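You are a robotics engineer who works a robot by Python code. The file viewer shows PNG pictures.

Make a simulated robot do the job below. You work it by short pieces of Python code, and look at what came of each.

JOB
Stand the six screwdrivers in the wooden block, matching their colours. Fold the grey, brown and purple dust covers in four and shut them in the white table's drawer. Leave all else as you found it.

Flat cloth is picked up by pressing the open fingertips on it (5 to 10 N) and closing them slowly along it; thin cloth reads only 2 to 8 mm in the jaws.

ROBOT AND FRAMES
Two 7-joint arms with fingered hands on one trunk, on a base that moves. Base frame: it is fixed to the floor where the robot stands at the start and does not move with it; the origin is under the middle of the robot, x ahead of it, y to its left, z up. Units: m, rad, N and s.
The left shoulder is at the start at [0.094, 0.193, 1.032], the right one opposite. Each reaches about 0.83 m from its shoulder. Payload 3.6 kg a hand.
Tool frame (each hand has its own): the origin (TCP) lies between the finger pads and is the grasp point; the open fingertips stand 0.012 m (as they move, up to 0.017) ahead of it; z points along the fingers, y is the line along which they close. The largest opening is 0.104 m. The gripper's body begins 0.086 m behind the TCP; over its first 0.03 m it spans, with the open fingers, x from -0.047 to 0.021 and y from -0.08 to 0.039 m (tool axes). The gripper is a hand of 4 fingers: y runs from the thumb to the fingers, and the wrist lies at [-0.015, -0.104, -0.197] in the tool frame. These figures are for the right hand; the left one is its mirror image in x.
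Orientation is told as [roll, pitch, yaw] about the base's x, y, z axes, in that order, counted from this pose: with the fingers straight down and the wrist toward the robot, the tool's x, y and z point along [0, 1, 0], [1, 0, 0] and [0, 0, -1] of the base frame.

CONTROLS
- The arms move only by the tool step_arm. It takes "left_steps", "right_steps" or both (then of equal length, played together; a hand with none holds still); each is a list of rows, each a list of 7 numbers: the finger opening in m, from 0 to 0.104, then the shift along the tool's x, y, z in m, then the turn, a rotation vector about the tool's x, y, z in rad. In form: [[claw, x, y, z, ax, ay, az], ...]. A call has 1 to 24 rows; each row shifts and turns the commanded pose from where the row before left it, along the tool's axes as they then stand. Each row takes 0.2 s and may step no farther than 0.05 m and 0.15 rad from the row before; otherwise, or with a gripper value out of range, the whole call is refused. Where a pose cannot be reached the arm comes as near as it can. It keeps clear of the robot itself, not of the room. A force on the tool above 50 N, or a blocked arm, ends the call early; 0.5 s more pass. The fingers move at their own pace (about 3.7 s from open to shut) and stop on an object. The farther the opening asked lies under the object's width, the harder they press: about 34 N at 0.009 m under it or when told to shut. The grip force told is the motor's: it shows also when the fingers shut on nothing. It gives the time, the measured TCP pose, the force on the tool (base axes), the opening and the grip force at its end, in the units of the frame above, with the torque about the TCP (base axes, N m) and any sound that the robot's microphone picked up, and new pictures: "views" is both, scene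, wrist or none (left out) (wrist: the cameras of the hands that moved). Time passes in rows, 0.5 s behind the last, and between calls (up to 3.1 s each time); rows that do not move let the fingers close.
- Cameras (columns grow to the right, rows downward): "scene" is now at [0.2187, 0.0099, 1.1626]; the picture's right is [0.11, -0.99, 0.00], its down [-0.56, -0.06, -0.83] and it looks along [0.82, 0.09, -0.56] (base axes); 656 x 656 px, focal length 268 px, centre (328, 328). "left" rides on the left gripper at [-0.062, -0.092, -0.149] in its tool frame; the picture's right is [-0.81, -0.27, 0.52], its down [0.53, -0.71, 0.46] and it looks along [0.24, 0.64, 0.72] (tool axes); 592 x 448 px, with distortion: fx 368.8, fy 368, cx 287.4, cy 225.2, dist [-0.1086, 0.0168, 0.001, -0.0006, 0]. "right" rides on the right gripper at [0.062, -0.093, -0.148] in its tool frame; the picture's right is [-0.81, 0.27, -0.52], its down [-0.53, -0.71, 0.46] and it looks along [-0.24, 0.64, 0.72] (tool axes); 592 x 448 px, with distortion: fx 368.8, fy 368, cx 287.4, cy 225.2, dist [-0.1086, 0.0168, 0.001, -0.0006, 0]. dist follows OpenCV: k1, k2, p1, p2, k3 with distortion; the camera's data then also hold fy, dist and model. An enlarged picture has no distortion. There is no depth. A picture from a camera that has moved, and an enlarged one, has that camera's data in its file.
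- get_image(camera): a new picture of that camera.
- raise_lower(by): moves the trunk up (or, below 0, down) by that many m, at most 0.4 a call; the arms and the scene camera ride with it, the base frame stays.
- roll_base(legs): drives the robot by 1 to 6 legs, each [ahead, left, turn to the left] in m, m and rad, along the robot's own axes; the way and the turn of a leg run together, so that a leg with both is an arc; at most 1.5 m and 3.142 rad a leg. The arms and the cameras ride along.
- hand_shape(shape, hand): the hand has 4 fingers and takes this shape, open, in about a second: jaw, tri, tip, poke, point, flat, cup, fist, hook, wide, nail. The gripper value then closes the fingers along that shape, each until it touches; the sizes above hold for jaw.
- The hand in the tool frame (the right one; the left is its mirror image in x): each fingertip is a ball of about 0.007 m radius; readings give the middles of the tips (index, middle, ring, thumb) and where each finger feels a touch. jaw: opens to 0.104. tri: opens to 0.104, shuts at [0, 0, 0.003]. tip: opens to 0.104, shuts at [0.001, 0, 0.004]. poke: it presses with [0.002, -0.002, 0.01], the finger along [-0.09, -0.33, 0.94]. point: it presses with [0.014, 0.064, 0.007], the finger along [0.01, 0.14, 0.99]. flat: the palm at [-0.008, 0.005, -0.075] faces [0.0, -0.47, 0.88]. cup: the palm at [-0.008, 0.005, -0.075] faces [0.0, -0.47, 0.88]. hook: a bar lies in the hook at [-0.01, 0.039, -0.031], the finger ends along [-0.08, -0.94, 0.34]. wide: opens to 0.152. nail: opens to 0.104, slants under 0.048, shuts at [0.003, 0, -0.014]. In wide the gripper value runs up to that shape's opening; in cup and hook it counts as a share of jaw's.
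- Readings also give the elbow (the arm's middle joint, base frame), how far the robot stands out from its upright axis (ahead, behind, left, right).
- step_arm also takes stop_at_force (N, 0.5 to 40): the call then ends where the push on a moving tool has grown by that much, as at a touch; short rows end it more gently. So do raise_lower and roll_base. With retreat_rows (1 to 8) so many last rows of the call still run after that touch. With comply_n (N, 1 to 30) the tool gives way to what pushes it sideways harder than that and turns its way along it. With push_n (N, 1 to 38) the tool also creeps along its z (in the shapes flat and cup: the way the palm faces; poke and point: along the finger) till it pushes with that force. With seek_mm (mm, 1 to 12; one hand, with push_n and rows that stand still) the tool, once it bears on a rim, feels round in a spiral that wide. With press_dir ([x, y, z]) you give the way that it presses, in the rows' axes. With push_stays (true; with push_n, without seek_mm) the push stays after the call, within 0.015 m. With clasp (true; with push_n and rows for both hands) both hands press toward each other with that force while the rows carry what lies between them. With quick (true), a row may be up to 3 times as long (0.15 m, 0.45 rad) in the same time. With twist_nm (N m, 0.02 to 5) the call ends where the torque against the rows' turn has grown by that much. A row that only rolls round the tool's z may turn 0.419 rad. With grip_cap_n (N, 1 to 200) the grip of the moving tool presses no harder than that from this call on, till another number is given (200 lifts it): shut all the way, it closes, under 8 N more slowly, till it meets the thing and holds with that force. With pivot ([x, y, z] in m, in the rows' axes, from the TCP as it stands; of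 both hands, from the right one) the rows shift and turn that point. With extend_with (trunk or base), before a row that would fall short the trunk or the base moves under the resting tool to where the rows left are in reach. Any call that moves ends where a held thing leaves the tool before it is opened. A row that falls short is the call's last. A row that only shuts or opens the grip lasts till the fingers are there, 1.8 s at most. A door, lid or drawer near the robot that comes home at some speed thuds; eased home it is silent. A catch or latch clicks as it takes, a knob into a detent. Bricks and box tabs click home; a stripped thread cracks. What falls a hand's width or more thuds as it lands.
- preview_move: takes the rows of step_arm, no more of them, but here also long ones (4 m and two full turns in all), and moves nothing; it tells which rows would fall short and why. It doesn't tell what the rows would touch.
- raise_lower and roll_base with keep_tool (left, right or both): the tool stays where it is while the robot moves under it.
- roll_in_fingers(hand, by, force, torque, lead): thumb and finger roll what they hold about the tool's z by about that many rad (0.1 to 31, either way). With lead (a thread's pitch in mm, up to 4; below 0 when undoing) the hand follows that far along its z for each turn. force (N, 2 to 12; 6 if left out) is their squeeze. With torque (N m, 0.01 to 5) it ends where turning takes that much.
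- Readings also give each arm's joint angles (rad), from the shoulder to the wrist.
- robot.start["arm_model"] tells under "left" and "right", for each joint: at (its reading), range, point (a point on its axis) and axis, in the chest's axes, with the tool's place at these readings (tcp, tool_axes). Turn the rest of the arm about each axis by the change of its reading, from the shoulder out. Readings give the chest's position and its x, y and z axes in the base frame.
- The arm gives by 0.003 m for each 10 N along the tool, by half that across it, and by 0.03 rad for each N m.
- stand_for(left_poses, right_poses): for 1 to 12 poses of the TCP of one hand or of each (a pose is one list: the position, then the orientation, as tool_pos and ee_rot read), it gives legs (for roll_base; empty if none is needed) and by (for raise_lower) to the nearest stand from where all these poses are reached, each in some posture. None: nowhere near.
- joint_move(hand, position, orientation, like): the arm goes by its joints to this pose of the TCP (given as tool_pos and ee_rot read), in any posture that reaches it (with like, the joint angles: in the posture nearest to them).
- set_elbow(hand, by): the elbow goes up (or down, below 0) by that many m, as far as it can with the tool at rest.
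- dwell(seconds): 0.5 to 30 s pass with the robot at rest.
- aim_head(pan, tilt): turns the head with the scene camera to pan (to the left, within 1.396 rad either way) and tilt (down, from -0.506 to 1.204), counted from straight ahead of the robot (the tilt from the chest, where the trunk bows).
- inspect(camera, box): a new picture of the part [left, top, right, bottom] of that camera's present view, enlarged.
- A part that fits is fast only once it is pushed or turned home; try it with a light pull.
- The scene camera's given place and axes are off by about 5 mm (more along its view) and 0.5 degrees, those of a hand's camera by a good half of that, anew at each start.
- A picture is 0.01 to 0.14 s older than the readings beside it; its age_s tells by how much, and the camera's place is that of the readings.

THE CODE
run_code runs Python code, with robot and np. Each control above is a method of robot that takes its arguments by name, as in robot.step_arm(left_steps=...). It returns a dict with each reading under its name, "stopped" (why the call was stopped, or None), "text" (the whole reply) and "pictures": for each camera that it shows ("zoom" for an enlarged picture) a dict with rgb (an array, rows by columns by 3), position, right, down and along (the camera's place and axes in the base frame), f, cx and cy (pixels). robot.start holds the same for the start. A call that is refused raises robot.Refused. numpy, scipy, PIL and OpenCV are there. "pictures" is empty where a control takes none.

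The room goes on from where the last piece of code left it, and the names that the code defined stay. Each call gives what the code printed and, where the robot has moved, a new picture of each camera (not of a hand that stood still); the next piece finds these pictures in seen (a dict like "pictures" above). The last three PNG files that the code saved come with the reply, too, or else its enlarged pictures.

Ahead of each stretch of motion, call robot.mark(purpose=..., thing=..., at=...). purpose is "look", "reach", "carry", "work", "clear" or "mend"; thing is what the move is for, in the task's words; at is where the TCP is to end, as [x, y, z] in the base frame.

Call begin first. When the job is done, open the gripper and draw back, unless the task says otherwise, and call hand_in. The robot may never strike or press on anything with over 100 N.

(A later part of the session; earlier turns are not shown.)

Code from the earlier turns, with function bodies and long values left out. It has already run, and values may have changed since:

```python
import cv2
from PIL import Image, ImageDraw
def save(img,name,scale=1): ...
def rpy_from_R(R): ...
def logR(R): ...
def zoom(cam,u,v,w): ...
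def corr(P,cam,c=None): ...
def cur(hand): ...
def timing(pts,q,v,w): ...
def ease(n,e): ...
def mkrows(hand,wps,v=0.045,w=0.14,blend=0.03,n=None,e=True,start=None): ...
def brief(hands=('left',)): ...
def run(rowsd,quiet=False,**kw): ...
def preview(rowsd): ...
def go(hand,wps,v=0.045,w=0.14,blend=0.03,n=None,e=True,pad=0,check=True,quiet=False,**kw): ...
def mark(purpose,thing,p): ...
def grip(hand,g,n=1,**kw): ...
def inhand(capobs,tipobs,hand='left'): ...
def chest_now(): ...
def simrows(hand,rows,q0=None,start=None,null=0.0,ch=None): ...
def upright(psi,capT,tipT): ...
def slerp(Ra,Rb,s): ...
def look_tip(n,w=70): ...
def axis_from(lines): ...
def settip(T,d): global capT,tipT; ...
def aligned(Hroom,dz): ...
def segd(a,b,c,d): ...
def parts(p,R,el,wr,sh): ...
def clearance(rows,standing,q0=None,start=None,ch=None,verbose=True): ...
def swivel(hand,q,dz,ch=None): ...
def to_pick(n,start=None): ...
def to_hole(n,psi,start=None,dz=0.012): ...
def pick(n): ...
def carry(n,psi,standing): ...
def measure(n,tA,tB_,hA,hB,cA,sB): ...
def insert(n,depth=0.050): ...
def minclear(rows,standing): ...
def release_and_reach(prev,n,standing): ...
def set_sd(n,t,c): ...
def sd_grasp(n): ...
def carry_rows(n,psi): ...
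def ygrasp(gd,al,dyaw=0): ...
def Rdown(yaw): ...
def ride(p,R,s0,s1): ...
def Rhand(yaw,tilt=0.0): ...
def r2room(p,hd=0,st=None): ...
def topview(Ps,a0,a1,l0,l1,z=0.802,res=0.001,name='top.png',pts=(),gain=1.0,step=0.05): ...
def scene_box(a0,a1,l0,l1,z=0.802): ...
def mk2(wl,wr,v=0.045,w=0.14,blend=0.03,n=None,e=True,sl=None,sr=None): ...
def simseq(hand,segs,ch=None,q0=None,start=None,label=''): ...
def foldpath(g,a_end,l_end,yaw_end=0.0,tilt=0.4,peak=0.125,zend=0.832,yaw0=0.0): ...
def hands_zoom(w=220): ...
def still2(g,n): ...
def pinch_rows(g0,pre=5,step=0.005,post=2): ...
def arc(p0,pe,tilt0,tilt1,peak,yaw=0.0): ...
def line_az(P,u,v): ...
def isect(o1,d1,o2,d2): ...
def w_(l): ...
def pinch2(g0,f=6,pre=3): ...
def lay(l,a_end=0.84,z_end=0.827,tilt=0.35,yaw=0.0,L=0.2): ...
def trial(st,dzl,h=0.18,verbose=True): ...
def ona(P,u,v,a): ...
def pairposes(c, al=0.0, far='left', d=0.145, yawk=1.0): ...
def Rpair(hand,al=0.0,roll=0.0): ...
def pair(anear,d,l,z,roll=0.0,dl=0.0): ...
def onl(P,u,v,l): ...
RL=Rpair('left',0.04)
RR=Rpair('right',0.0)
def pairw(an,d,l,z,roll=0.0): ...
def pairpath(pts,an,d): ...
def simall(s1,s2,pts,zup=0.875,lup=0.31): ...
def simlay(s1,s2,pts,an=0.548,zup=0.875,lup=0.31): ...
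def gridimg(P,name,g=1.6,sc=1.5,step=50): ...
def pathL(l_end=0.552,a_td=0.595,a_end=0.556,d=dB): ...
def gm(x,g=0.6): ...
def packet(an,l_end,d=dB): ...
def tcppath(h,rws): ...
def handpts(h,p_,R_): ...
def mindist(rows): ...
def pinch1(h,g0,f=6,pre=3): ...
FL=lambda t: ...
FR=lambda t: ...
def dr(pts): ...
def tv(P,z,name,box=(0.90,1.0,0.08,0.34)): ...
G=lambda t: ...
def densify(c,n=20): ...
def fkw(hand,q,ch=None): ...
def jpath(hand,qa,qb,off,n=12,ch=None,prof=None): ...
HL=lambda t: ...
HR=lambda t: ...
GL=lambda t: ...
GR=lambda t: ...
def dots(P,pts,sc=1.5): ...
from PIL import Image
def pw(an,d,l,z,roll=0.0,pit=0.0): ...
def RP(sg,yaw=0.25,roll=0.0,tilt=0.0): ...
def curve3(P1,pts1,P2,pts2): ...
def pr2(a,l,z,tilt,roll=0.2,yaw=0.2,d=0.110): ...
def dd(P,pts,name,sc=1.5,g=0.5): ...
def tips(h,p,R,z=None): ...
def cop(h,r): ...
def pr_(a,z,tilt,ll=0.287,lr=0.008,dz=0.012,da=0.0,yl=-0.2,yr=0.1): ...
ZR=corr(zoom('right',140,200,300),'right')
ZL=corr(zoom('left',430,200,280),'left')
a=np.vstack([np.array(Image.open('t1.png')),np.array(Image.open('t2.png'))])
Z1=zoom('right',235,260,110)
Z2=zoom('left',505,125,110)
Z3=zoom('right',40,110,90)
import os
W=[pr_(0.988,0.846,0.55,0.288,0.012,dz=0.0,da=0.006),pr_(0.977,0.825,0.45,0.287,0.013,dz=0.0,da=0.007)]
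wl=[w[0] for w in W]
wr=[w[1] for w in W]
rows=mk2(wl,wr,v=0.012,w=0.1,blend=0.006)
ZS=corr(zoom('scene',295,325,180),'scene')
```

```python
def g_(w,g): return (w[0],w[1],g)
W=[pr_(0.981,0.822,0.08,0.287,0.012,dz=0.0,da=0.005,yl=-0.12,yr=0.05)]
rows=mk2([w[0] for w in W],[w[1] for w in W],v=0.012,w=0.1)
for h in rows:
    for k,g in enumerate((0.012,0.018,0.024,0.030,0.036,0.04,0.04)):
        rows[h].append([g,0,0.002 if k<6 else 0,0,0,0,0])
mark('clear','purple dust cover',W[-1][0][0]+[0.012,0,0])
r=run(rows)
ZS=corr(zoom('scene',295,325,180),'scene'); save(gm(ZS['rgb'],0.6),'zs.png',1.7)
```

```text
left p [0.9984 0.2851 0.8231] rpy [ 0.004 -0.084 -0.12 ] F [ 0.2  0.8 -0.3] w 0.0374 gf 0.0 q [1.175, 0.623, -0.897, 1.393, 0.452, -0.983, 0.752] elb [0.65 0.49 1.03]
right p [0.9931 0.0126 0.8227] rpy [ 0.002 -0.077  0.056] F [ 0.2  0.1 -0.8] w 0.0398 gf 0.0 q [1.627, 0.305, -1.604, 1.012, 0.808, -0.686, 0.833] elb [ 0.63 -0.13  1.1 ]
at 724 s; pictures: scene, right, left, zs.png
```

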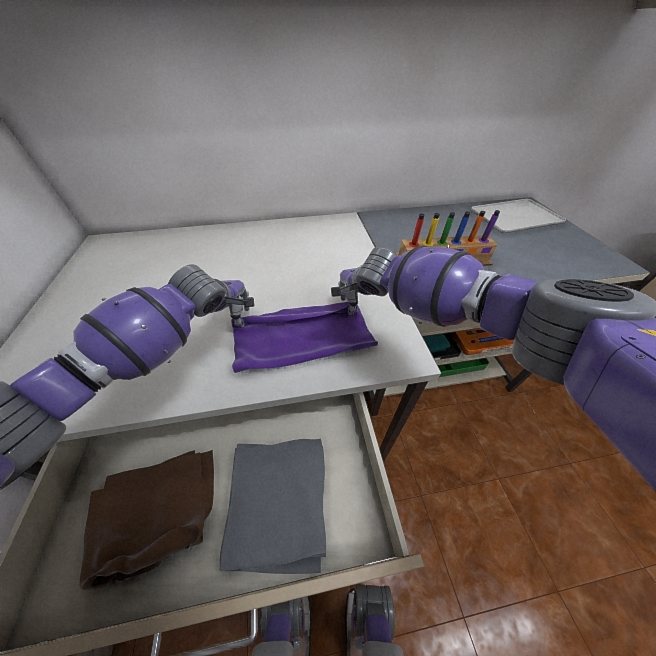

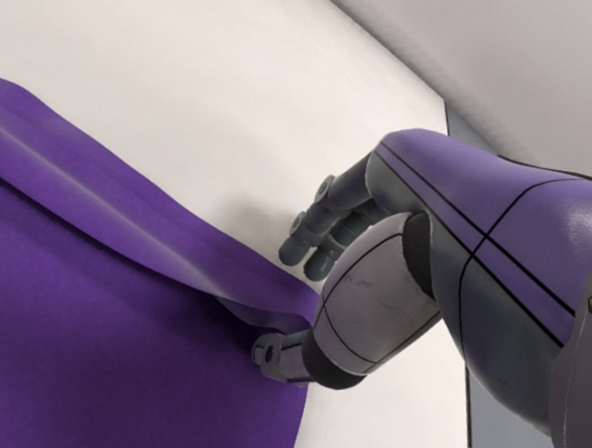

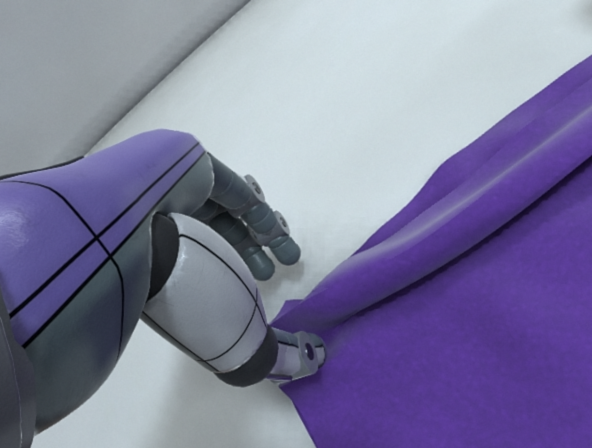

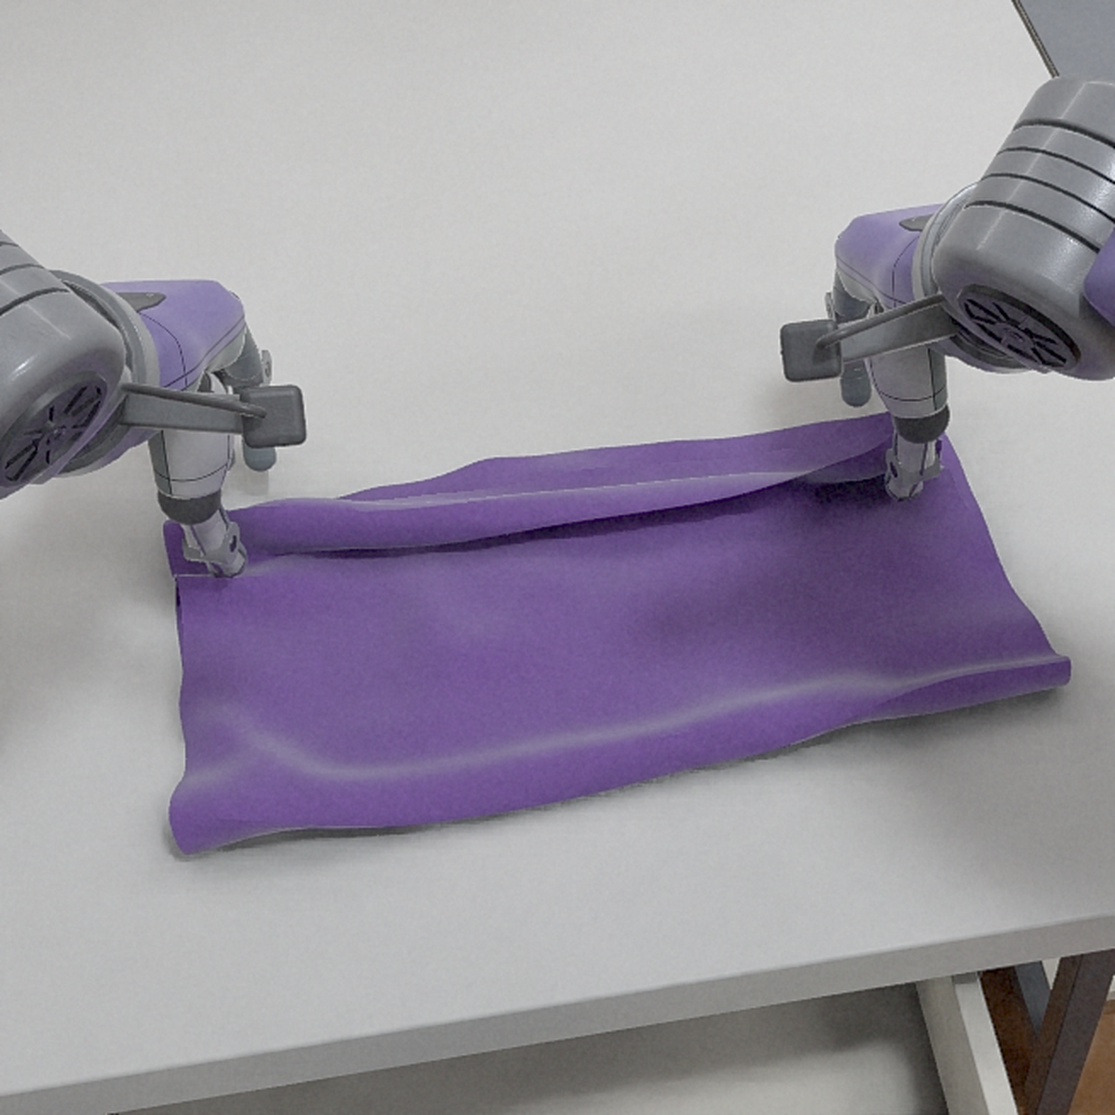

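```python
mark('reach','purple dust cover',[0.985,0.245,0.865])
wl=[(np.array([0.998,0.283,0.85]),Rhand(-0.12,0.06),0.04),(np.array([0.985,0.245,0.865]),Rhand(-0.15,0.02),0.02)]
wr=[(np.array([0.993,0.015,0.85]),Rhand(0.06,0.06),0.04),(np.array([0.985,0.055,0.865]),Rhand(0.1,0.02),0.02)]
rows=mk2(wl,wr,v=0.025,blend=0.015); print(mindist(rows)); r=run(rows)
ZS=corr(zoom('scene',300,330,165),'scene'); save(gm(ZS['rgb'],0.6),'zs.png',1.7)
ZR=corr(zoom('right',170,310,340),'right'); ZL=corr(zoom('left',400,310,340),'left')
save(gm(ZR['rgb'],0.6),'zr.png',1.7); save(gm(ZL['rgb'],0.6),'zl.png',1.7)
```

```text
[0.163, 0.129, 0.091]
left p [0.9853 0.2447 0.8655] rpy [-0.003 -0.019 -0.15 ] F [ 0.1  0.8 -0.6] w 0.0226 gf 7.8 q [1.258, 0.572, -0.895, 1.466, 0.522, -1.176, 0.733] elb [0.67 0.47 1.04]
right p [0.9845 0.0547 0.8655] rpy [-0.002 -0.019  0.098] F [ 0.3  0.  -0.2] w 0.0226 gf 1.2 q [1.716, 0.271, -1.607, 1.101, 0.902, -0.834, 0.81] elb [ 0.64 -0.12  1.13]
at 725 s; pictures: scene, right, left, zs.png, zr.png, zl.png
```

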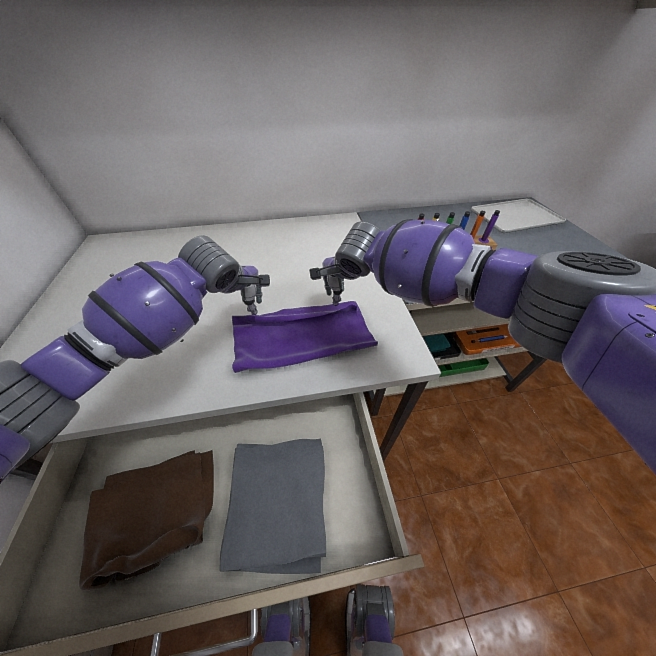

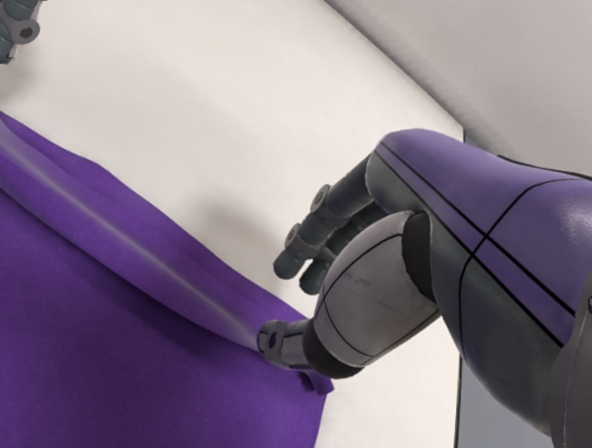

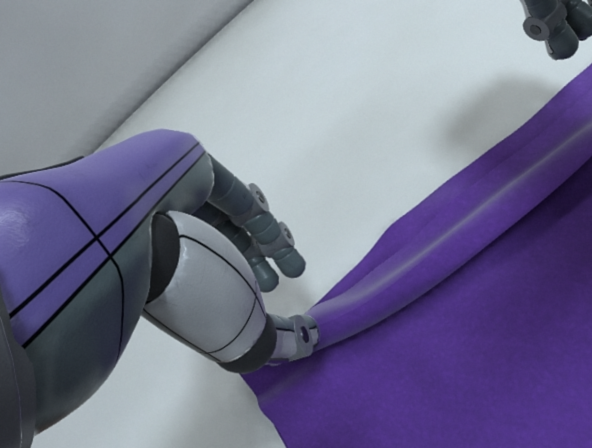

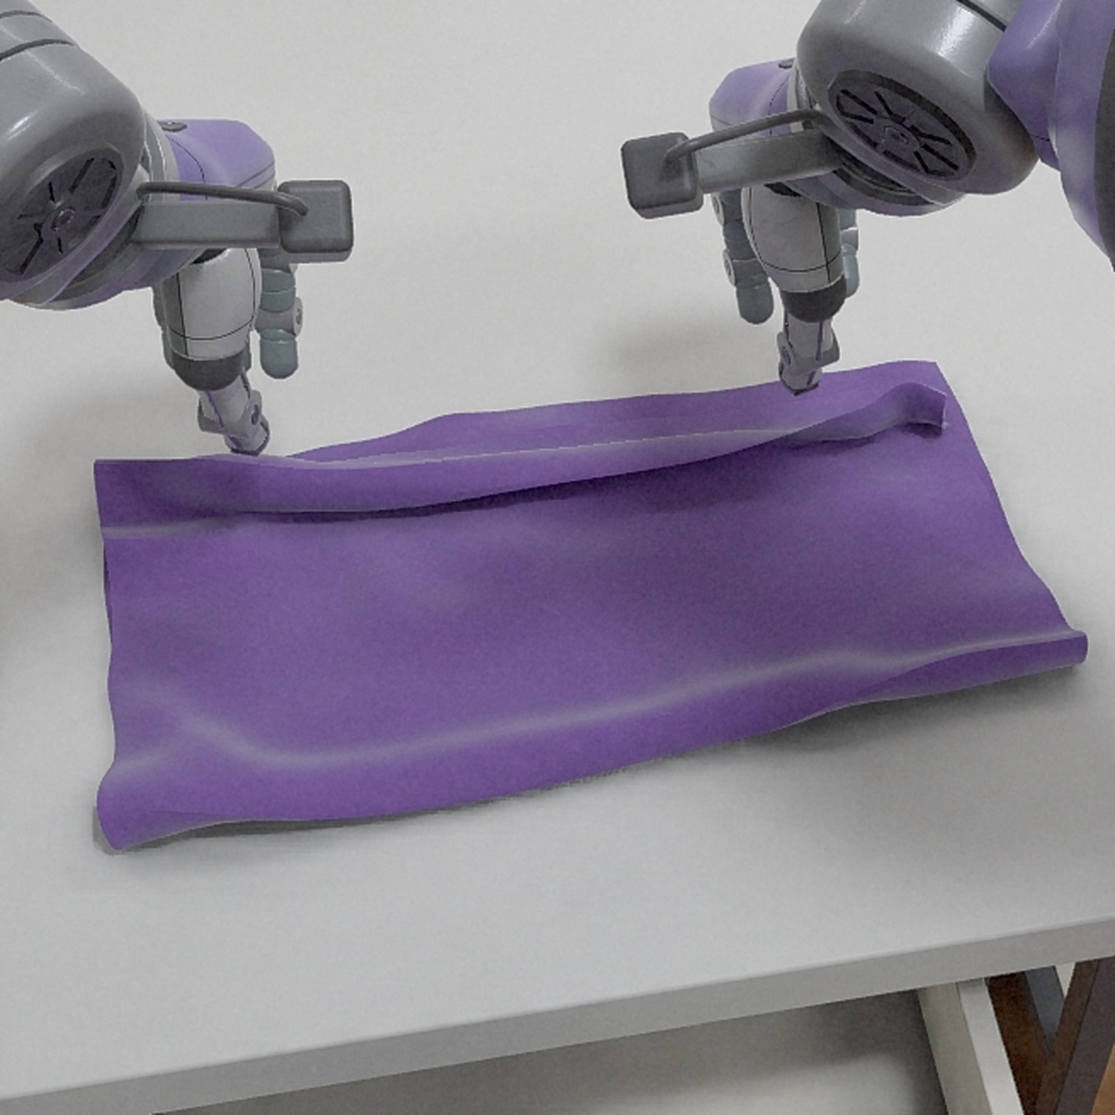

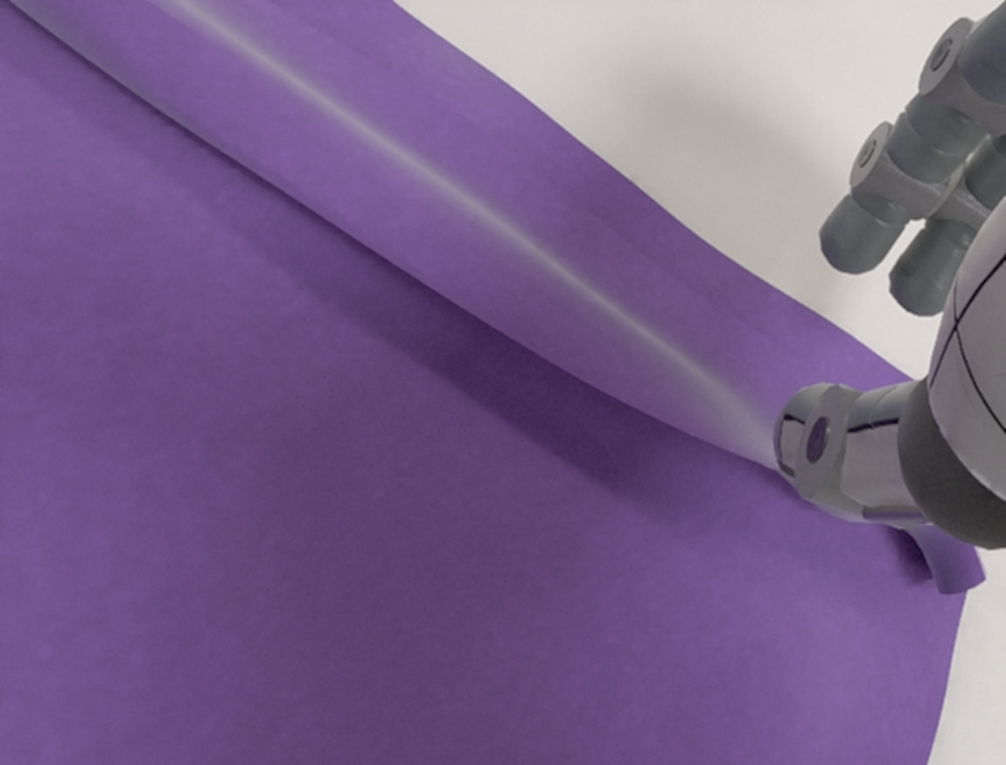

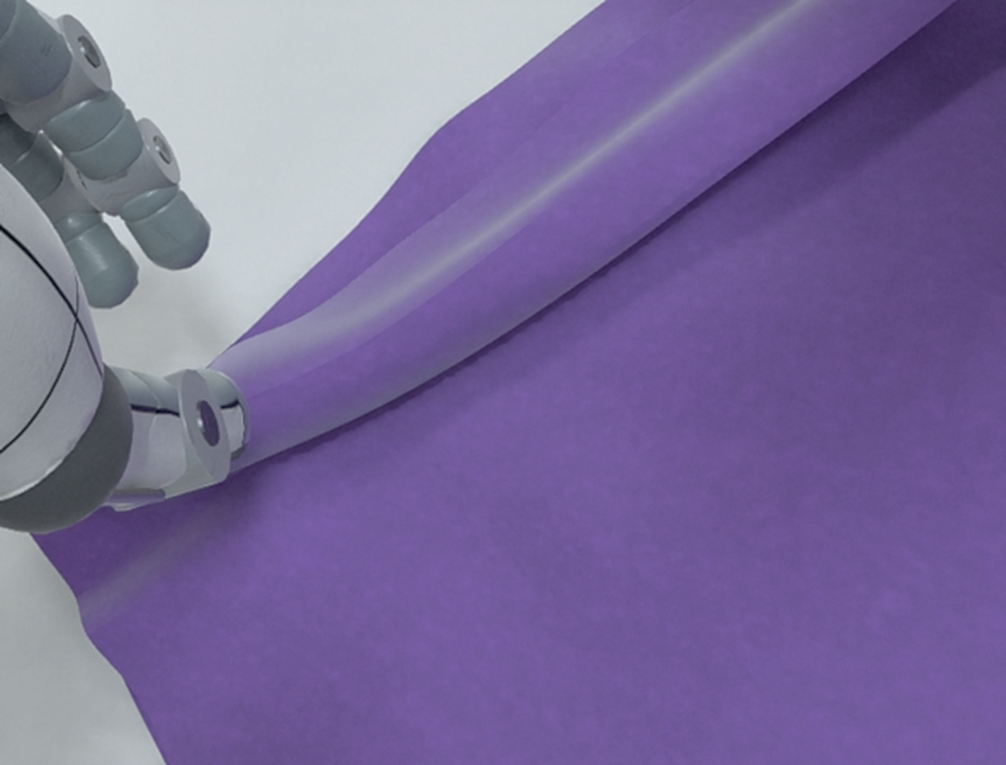

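```python
def enh(f,lo=None):
    a=np.array(Image.open(f)).astype(float); return a
topview([ZS],0.80,1.06,-0.04,0.34,z=0.807,res=0.0004,name='t1.png',gain=1.6,step=0.02)
ZR2=corr(zoom('right',150,240,220),'right'); ZL2=corr(zoom('left',440,240,220),'left')
raw1=topview([ZR2],0.93,1.04,-0.02,0.32,z=0.807,res=0.0003,name='t2.png',gain=1.6,step=0.02)
raw2=topview([ZL2],0.93,1.04,-0.02,0.32,z=0.807,res=0.0003,name='t3.png',gain=1.6,step=0.02)
def cl(raw):
    g=raw[...,2].astype(np.uint8); g=cv2.GaussianBlur(g,(0,0),1.2); return cv2.createCLAHE(6,(6,2)).apply(g)
im=np.vstack([cl(raw1),cl(raw2)]); im=np.repeat(im[...,None],3,2)
I=Image.fromarray(im); d=ImageDraw.Draw(I)
for k in range(2):
    for a in np.arange(0.94,1.04,0.01):
        y=(1.04-a)/0.0003+k*raw1.shape[0]; d.line([(0,y),(30,y)],fill='red'); d.text((32,y-5),'%.2f'%a,fill='red'); d.line([(560,y),(572,y)],fill='red')
    for l in np.arange(0,0.32,0.04):
        x=(0.32-l)/0.0003; d.text((x,k*raw1.shape[0]+2),'%.2f'%l,fill='red')
I.save('t2.png'); os.remove('t3.png')
```

```text
at 725 s; pictures: t1.png, t2.png
```

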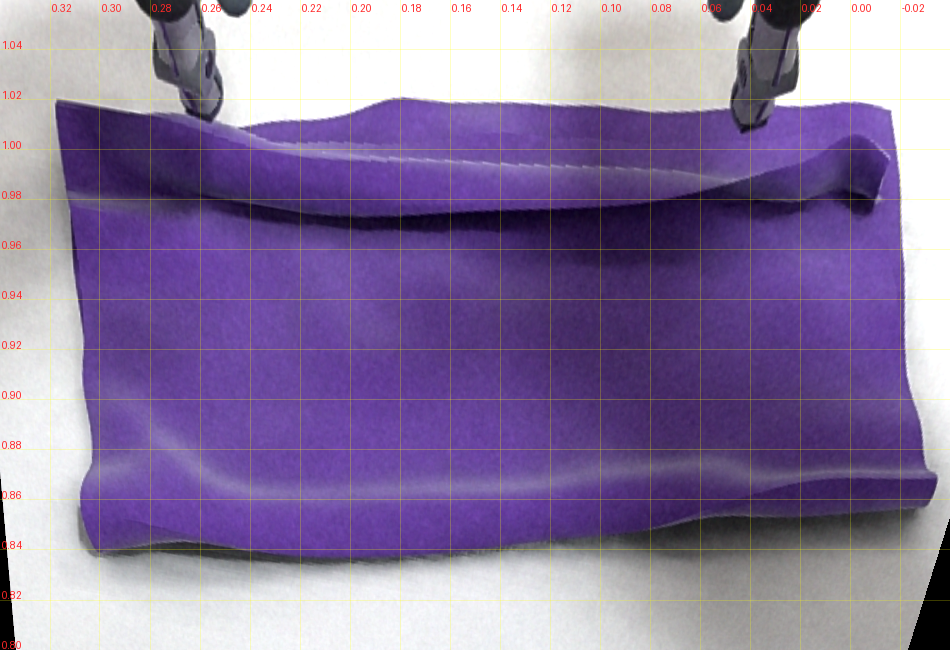

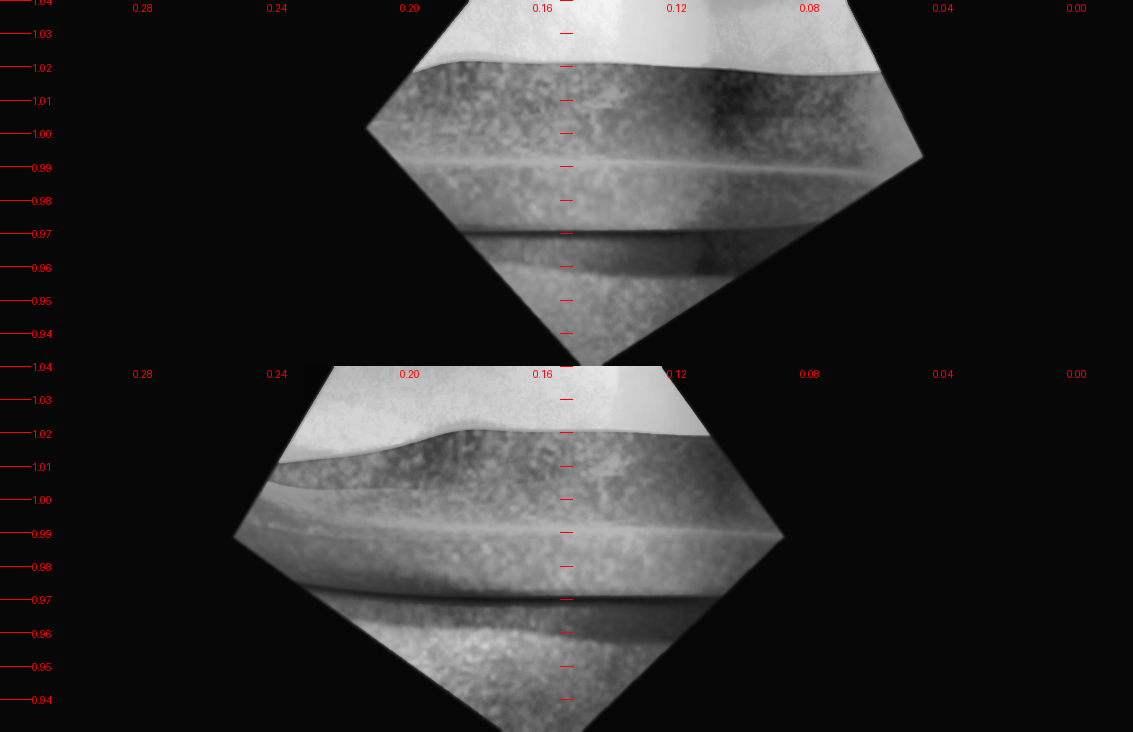

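```python
mark('work','purple dust cover',[0.973,0.22,0.817])
wl=[(np.array([0.973,0.222,0.845]),Rhand(-0.2,-0.03),0.03),(np.array([0.973,0.22,0.819]),Rhand(-0.2,-0.03),0.03)]
wr=[(np.array([0.974,0.066,0.845]),Rhand(0.2,-0.03),0.03),(np.array([0.974,0.068,0.819]),Rhand(0.2,-0.03),0.03)]
rows=mk2(wl,wr,v=0.02,blend=0.012); print(mindist(rows)); assert preview(rows); r=run(rows)
ZR=corr(zoom('right',250,310,240),'right'); ZL=corr(zoom('left',320,310,240),'left')
save(np.hstack([gm(ZL['rgb'],0.6),gm(ZR['rgb'],0.6)]),'z.png',1.1)
```

```text
[0.078, 0.068, 0.065]
left p [0.9731 0.2211 0.8189] rpy [-0.002  0.03  -0.199] F [ 0.   0.8 -0.3] w 0.0289 gf 0.1 q [1.232, 0.504, -0.953, 1.361, 0.518, -1.101, 0.71] elb [0.67 0.45 1.03]
right p [0.9745 0.0685 0.8192] rpy [0.002 0.028 0.203] F [ 0.4  0.1 -0.3] w 0.0304 gf 0.1 q [1.639, 0.204, -1.611, 0.967, 0.99, -0.745, 0.62] elb [ 0.64 -0.1   1.11]
at 726 s; pictures: scene, right, left, z.png
```

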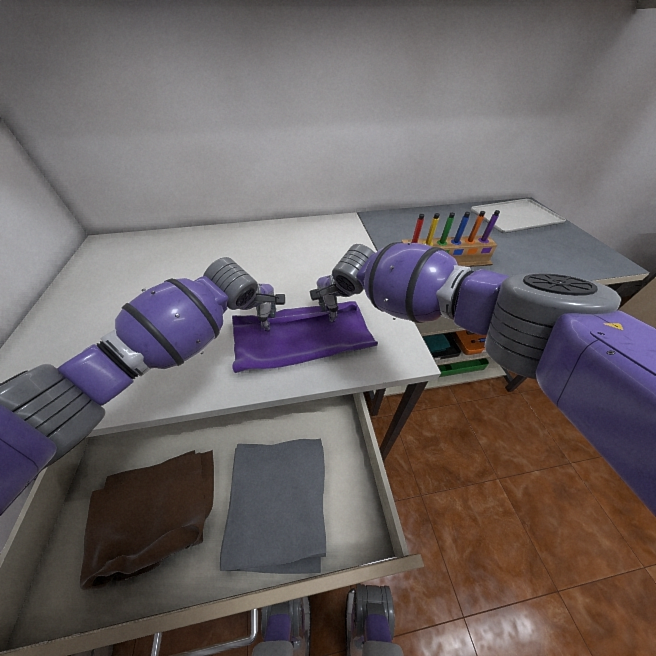

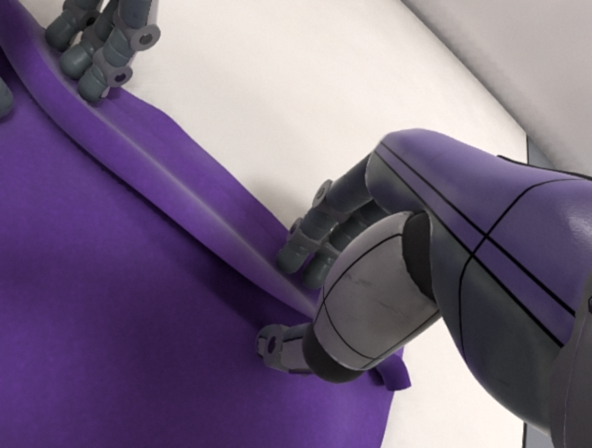

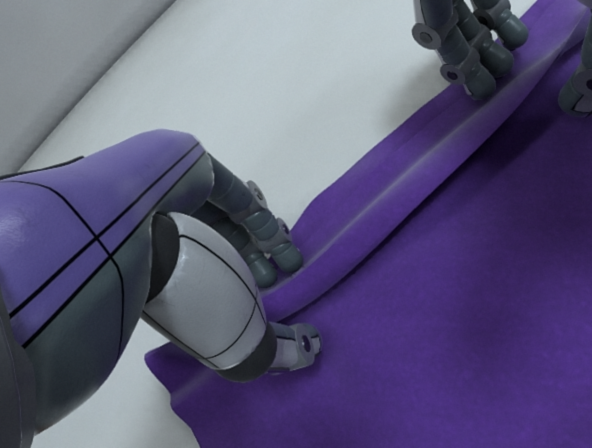

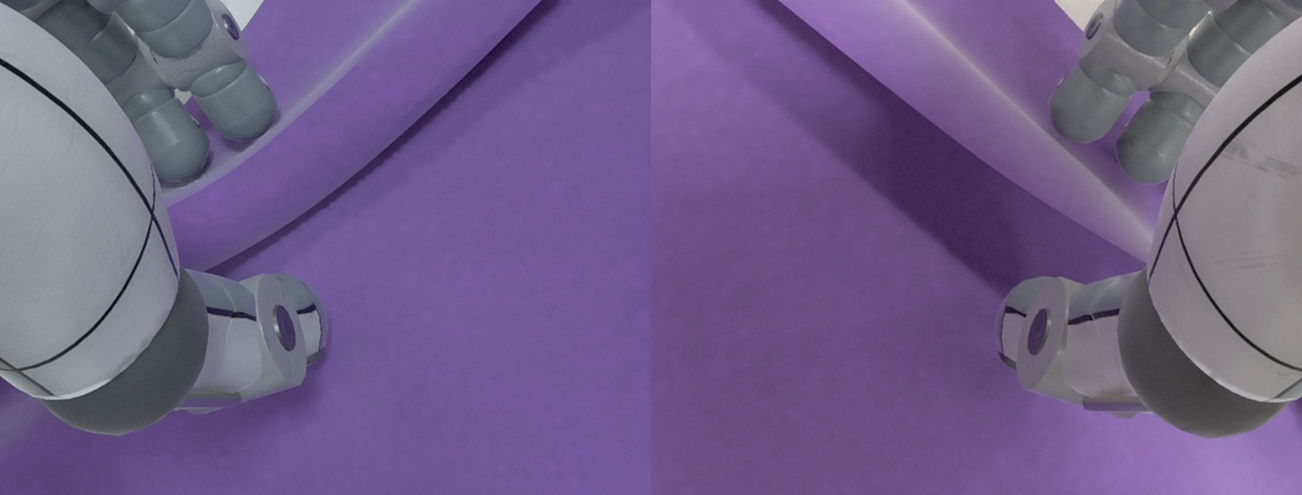

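```python
rw=[[0.03,0,0,0,0,0,0]]*3+[[g,0,0,0,0,0,0] for g in (0.036,0.042,0.048,0.054,0.06,0.06)]
r=run({'left':rw,'right':rw},push_n=2.5)
ZS=corr(zoom('scene',300,330,165),'scene'); save(gm(ZS['rgb'],0.6),'zs.png',1.7)
```

```text
left p [0.9724 0.2209 0.8149] rpy [-0.002  0.024 -0.199] F [0.4 0.5 1.6] w 0.0612 gf 0.0 q [1.223, 0.501, -0.953, 1.356, 0.508, -1.087, 0.712] elb [0.66 0.45 1.03]
right p [0.974  0.0688 0.8151] rpy [-0.     0.023  0.201] F [0.1 0.3 3.5] w 0.0636 gf 0.0 q [1.63, 0.202, -1.611, 0.96, 0.974, -0.735, 0.625] elb [ 0.64 -0.1   1.1 ]
at 729 s; pictures: scene, right, left, zs.png
```

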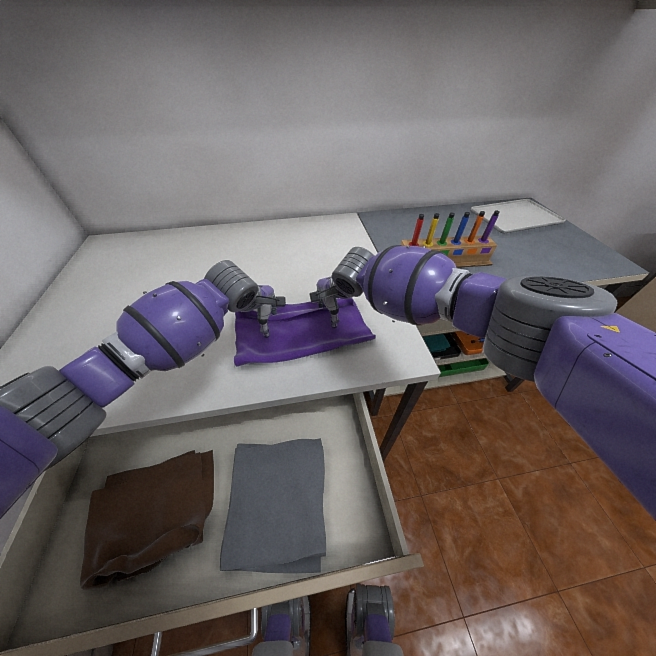

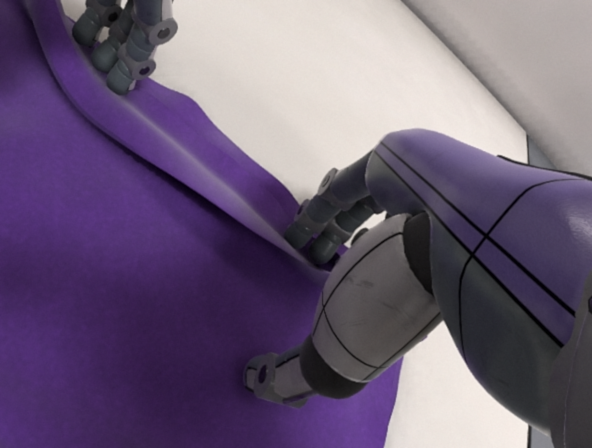

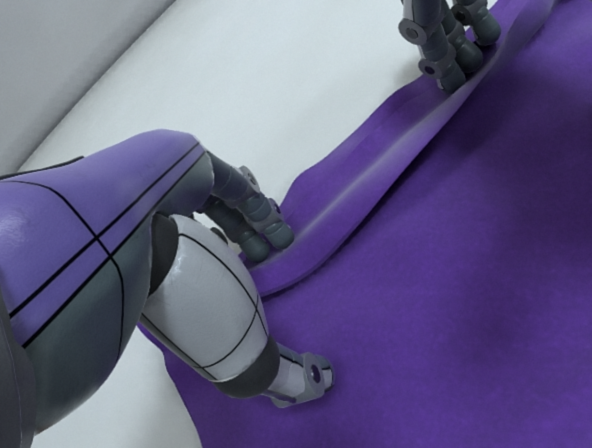

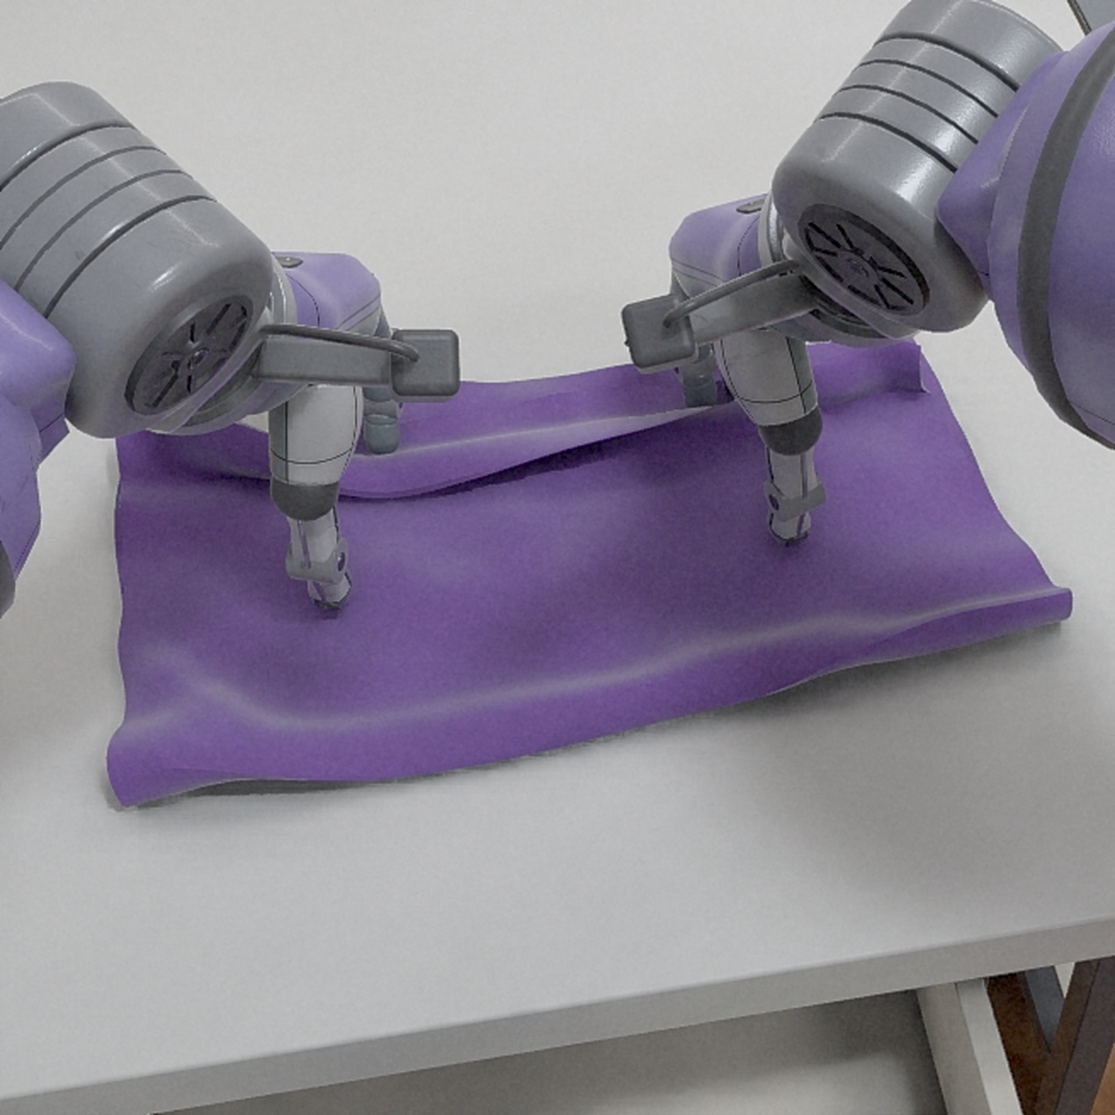

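```python
rows={}
for h,y in (('left',-0.2),('right',0.2)):
    p,R=cur(h); rv=logR(R.T@Rhand(y,0.03)); rows[h]=[[0.06,0,0,0]+(rv/2).tolist()]*2+[[0.06,0,0,0,0,0,0]]*2
r=run(rows,push_n=5)
print(cop('left',r),cop('right',r))
ZR=corr(zoom('right',250,310,260),'right'); ZL=corr(zoom('left',320,310,260),'left')
save(np.hstack([gm(ZL['rgb'],0.6),gm(ZR['rgb'],0.6)]),'z.png',1.1)
```

```text
left p [0.9729 0.2208 0.8134] rpy [ 0.    -0.024 -0.199] F [0.1 0.9 5.4] w 0.0589 gf 0.0 q [1.197, 0.513, -0.953, 1.389, 0.45, -1.054, 0.747] elb [0.66 0.45 1.02]
right p [0.9739 0.0686 0.8134] rpy [ 0.004 -0.021  0.199] F [ 0.7 -0.2  4.6] w 0.0593 gf 0.1 q [1.614, 0.229, -1.613, 1.007, 0.899, -0.702, 0.693] elb [ 0.64 -0.11  1.1 ]
('F', array([ 0.9,  0. , -5.4]), 'M', array([-0.01, -0.1 ,  0.02]), 'cop x,y', np.float64(-0.018), np.float64(0.003)) ('F', array([-0.4,  0.8, -4.6]), 'M', array([0.04, 0.  , 0.02]), 'cop x,y', np.float64(0.001), np.float64(-0.009))
at 731 s; pictures: scene, right, z.png
```

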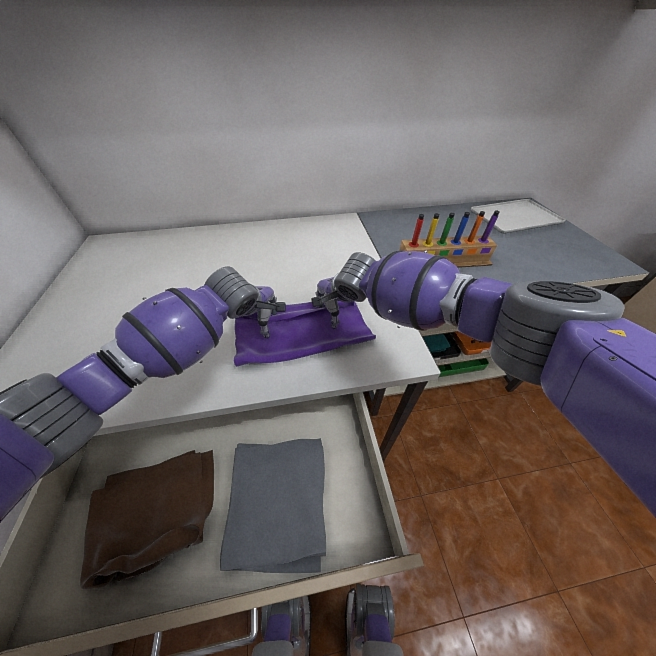

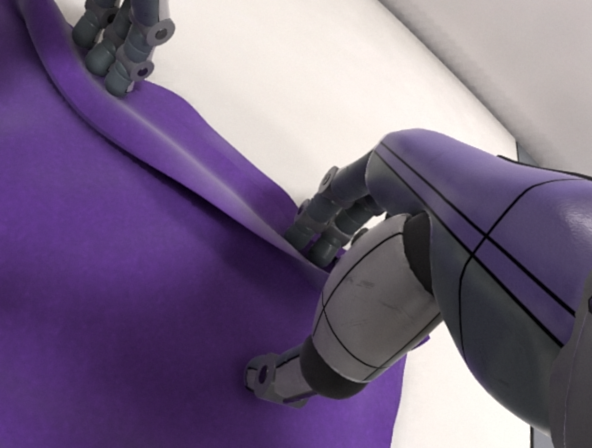

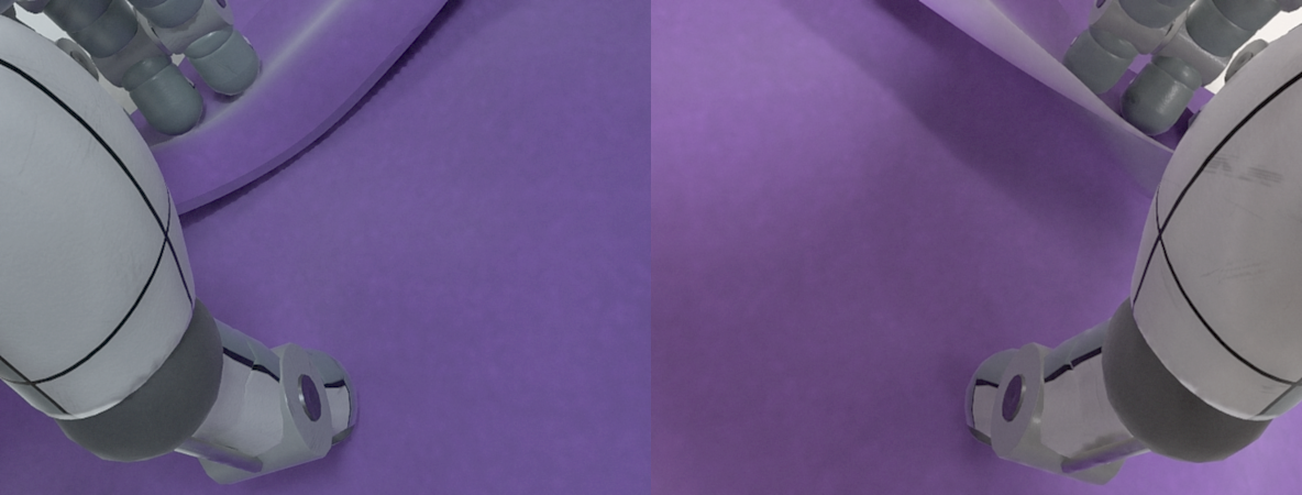

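```python
rw=[[g,0,-0.0028,0,0,0,0] for g in (0.066,0.072,0.078,0.084,0.09)]+[[0.09,0,0,0,0,0,0]]
r=run({'left':rw,'right':rw},push_n=4)
print(cop('left',r),cop('right',r))
ZS=corr(zoom('scene',300,330,165),'scene'); save(gm(ZS['rgb'],0.6),'zs.png',1.7)
```

```text
left p [0.9587 0.2238 0.812 ] rpy [ 0.    -0.024 -0.199] F [0.3 0.  2.8] w 0.0909 gf 0.1 q [1.162, 0.543, -0.948, 1.463, 0.431, -1.077, 0.778] elb [0.65 0.46 1.02]
right p [0.9603 0.0659 0.8121] rpy [ 0.003 -0.026  0.199] F [-0.2  0.9  4.4] w 0.0936 gf 8.0 q [1.602, 0.283, -1.611, 1.112, 0.831, -0.724, 0.766] elb [ 0.63 -0.13  1.1 ]
('F', array([ 0.1,  0.4, -2.8]), 'M', array([ 0.04, -0.13, -0.  ]), 'cop x,y', np.float64(-0.046), np.float64(-0.013)) ('F', array([ 0.9,  0.1, -4.4]), 'M', array([ 0.01, -0.03,  0.04]), 'cop x,y', np.float64(-0.008), np.float64(-0.003))
at 732 s; pictures: scene, right, left, zs.png
```

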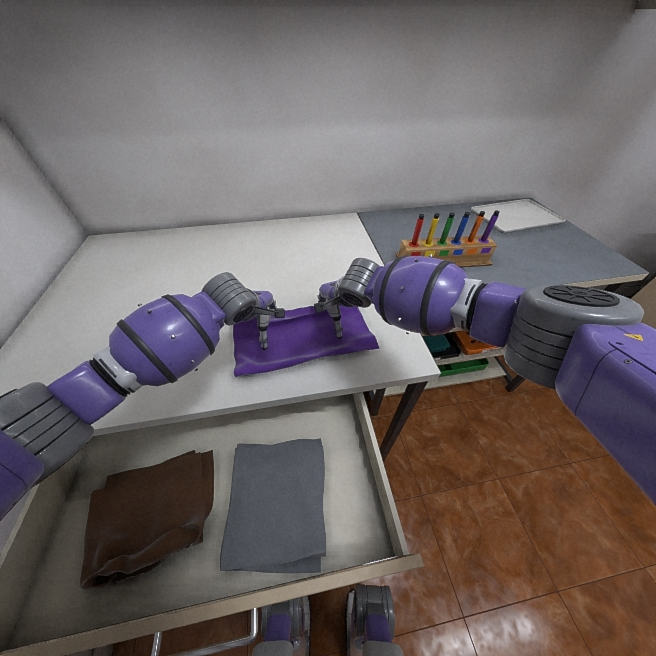

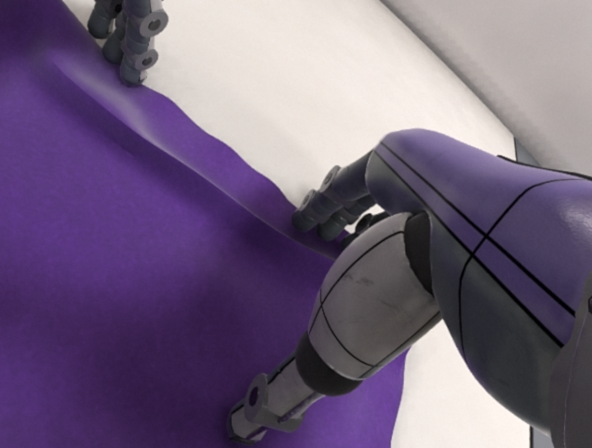

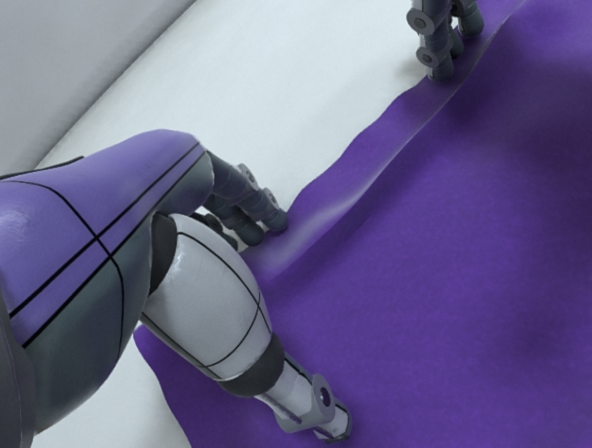

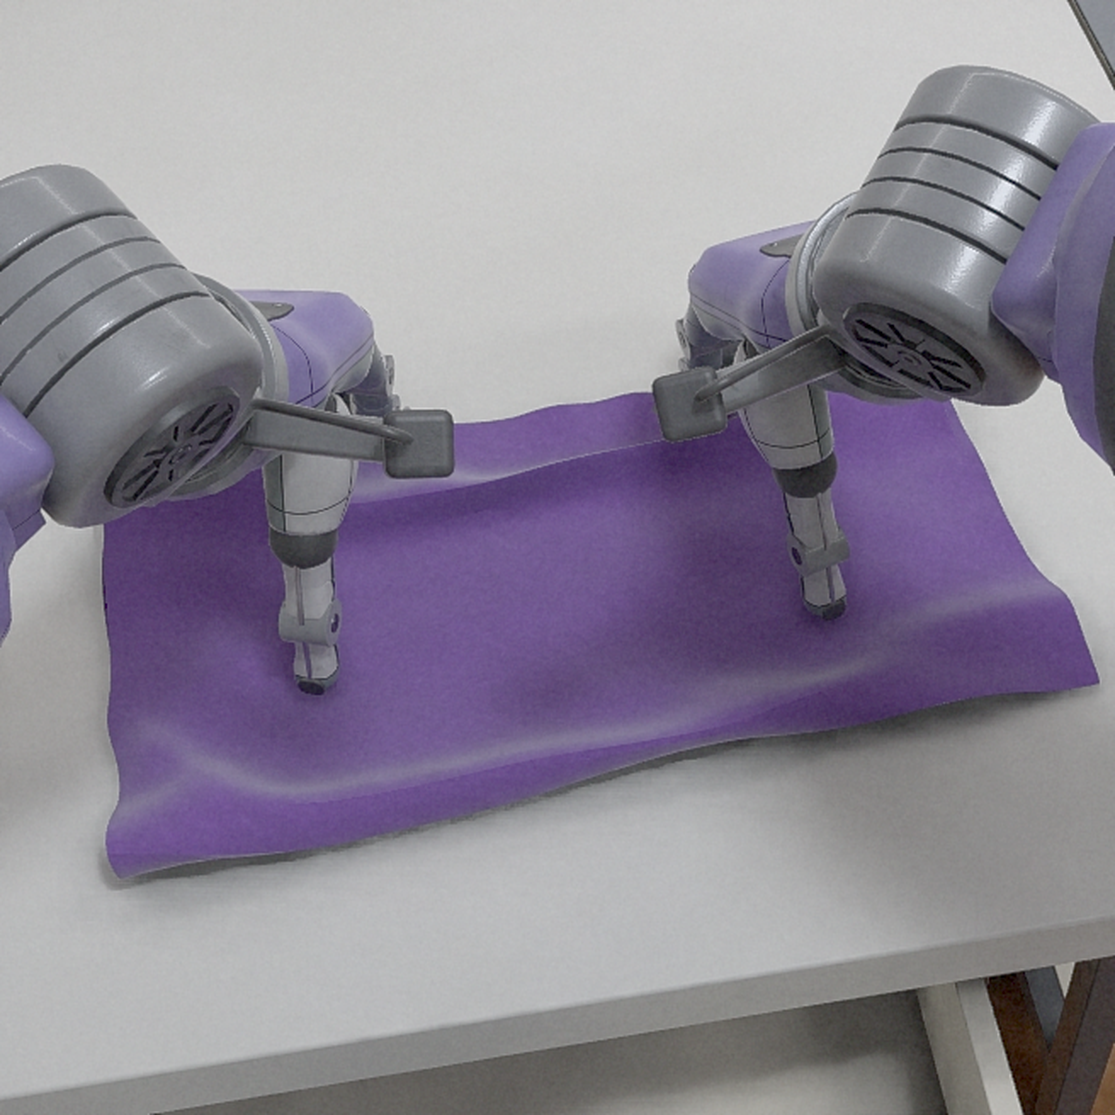

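```python
print(rpy_from_R(RL),rpy_from_R(RR)); print(RL.round(2)); print(RR.round(2))
wl=[(np.array([0.96,0.226,0.85]),Rhand(-0.25,0.02),0.06),(np.array([0.985,0.27,0.91]),Rhand(-0.9),0.06),(np.array([0.99,0.27,0.93]),RL,0.06)]
wr=[(np.array([0.958,0.062,0.85]),Rhand(0.25,0.02),0.06),(np.array([0.90,0.01,0.91]),Rhand(0.8),0.06),(np.array([0.865,0.01,0.93]),RR,0.06)]
simseq('left',[wl,[(np.array([0.99,0.145,0.85]),RL),(np.array([0.99,0.145,0.815]),RL)]]); simseq('right',[wr,[(np.array([0.865,0.145,0.85]),RR),(np.array([0.865,0.145,0.815]),RR)]])
rows=mk2(wl,wr,v=0.035); print(mindist(rows),preview(rows))
```

```text
[ 0.04    0.     -1.5708] [0.     0.     1.5708]
[[ 1.    0.    0.04]
 [ 0.   -1.    0.  ]
 [ 0.04  0.   -1.  ]]
[[-1.  0.  0.]
 [ 0.  1.  0.]
 [ 0.  0. -1.]]
 left [0.99 0.27 0.93] [ 1.6   0.51 -0.91  0.79  1.61 -1.4  -1.29] m 0.60 e 0.000 elb [0.72 0.44 1.12] l[0.44 0.50] zmin 1.03 wr [1.   0.37 1.13]
 left [0.99 0.14 0.82] [ 1.52  0.17 -0.98  0.48  1.55 -1.14 -1.38] m 0.27 e 0.020 elb [0.71 0.34 1.09] l[0.32 0.43] zmin 1.09 wr [0.98 0.25 1.01]
 right [0.86 0.01 0.93] [ 1.75  0.52 -1.43  1.16  1.98 -1.25 -1.23] m 0.72 e 0.000 elb [ 0.61 -0.2   1.15] l[-0.22 -0.14] zmin 1.11 wr [ 0.88 -0.09  1.13]
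 right [0.86 0.14 0.82] [ 1.58  0.18 -1.51  0.94  1.87 -1.01 -1.21] m 0.58 e 0.000 elb [ 0.64 -0.1   1.09] l[-0.19 -0.10] zmin 1.09 wr [0.88 0.04 1.01]
[0.083, 0.122, 0.167, 0.184, 0.203, 0.215, 0.214, 0.213, 0.213, 0.215, 0.214, 0.214] True
at 734 s; pictures: scene, right, left
```

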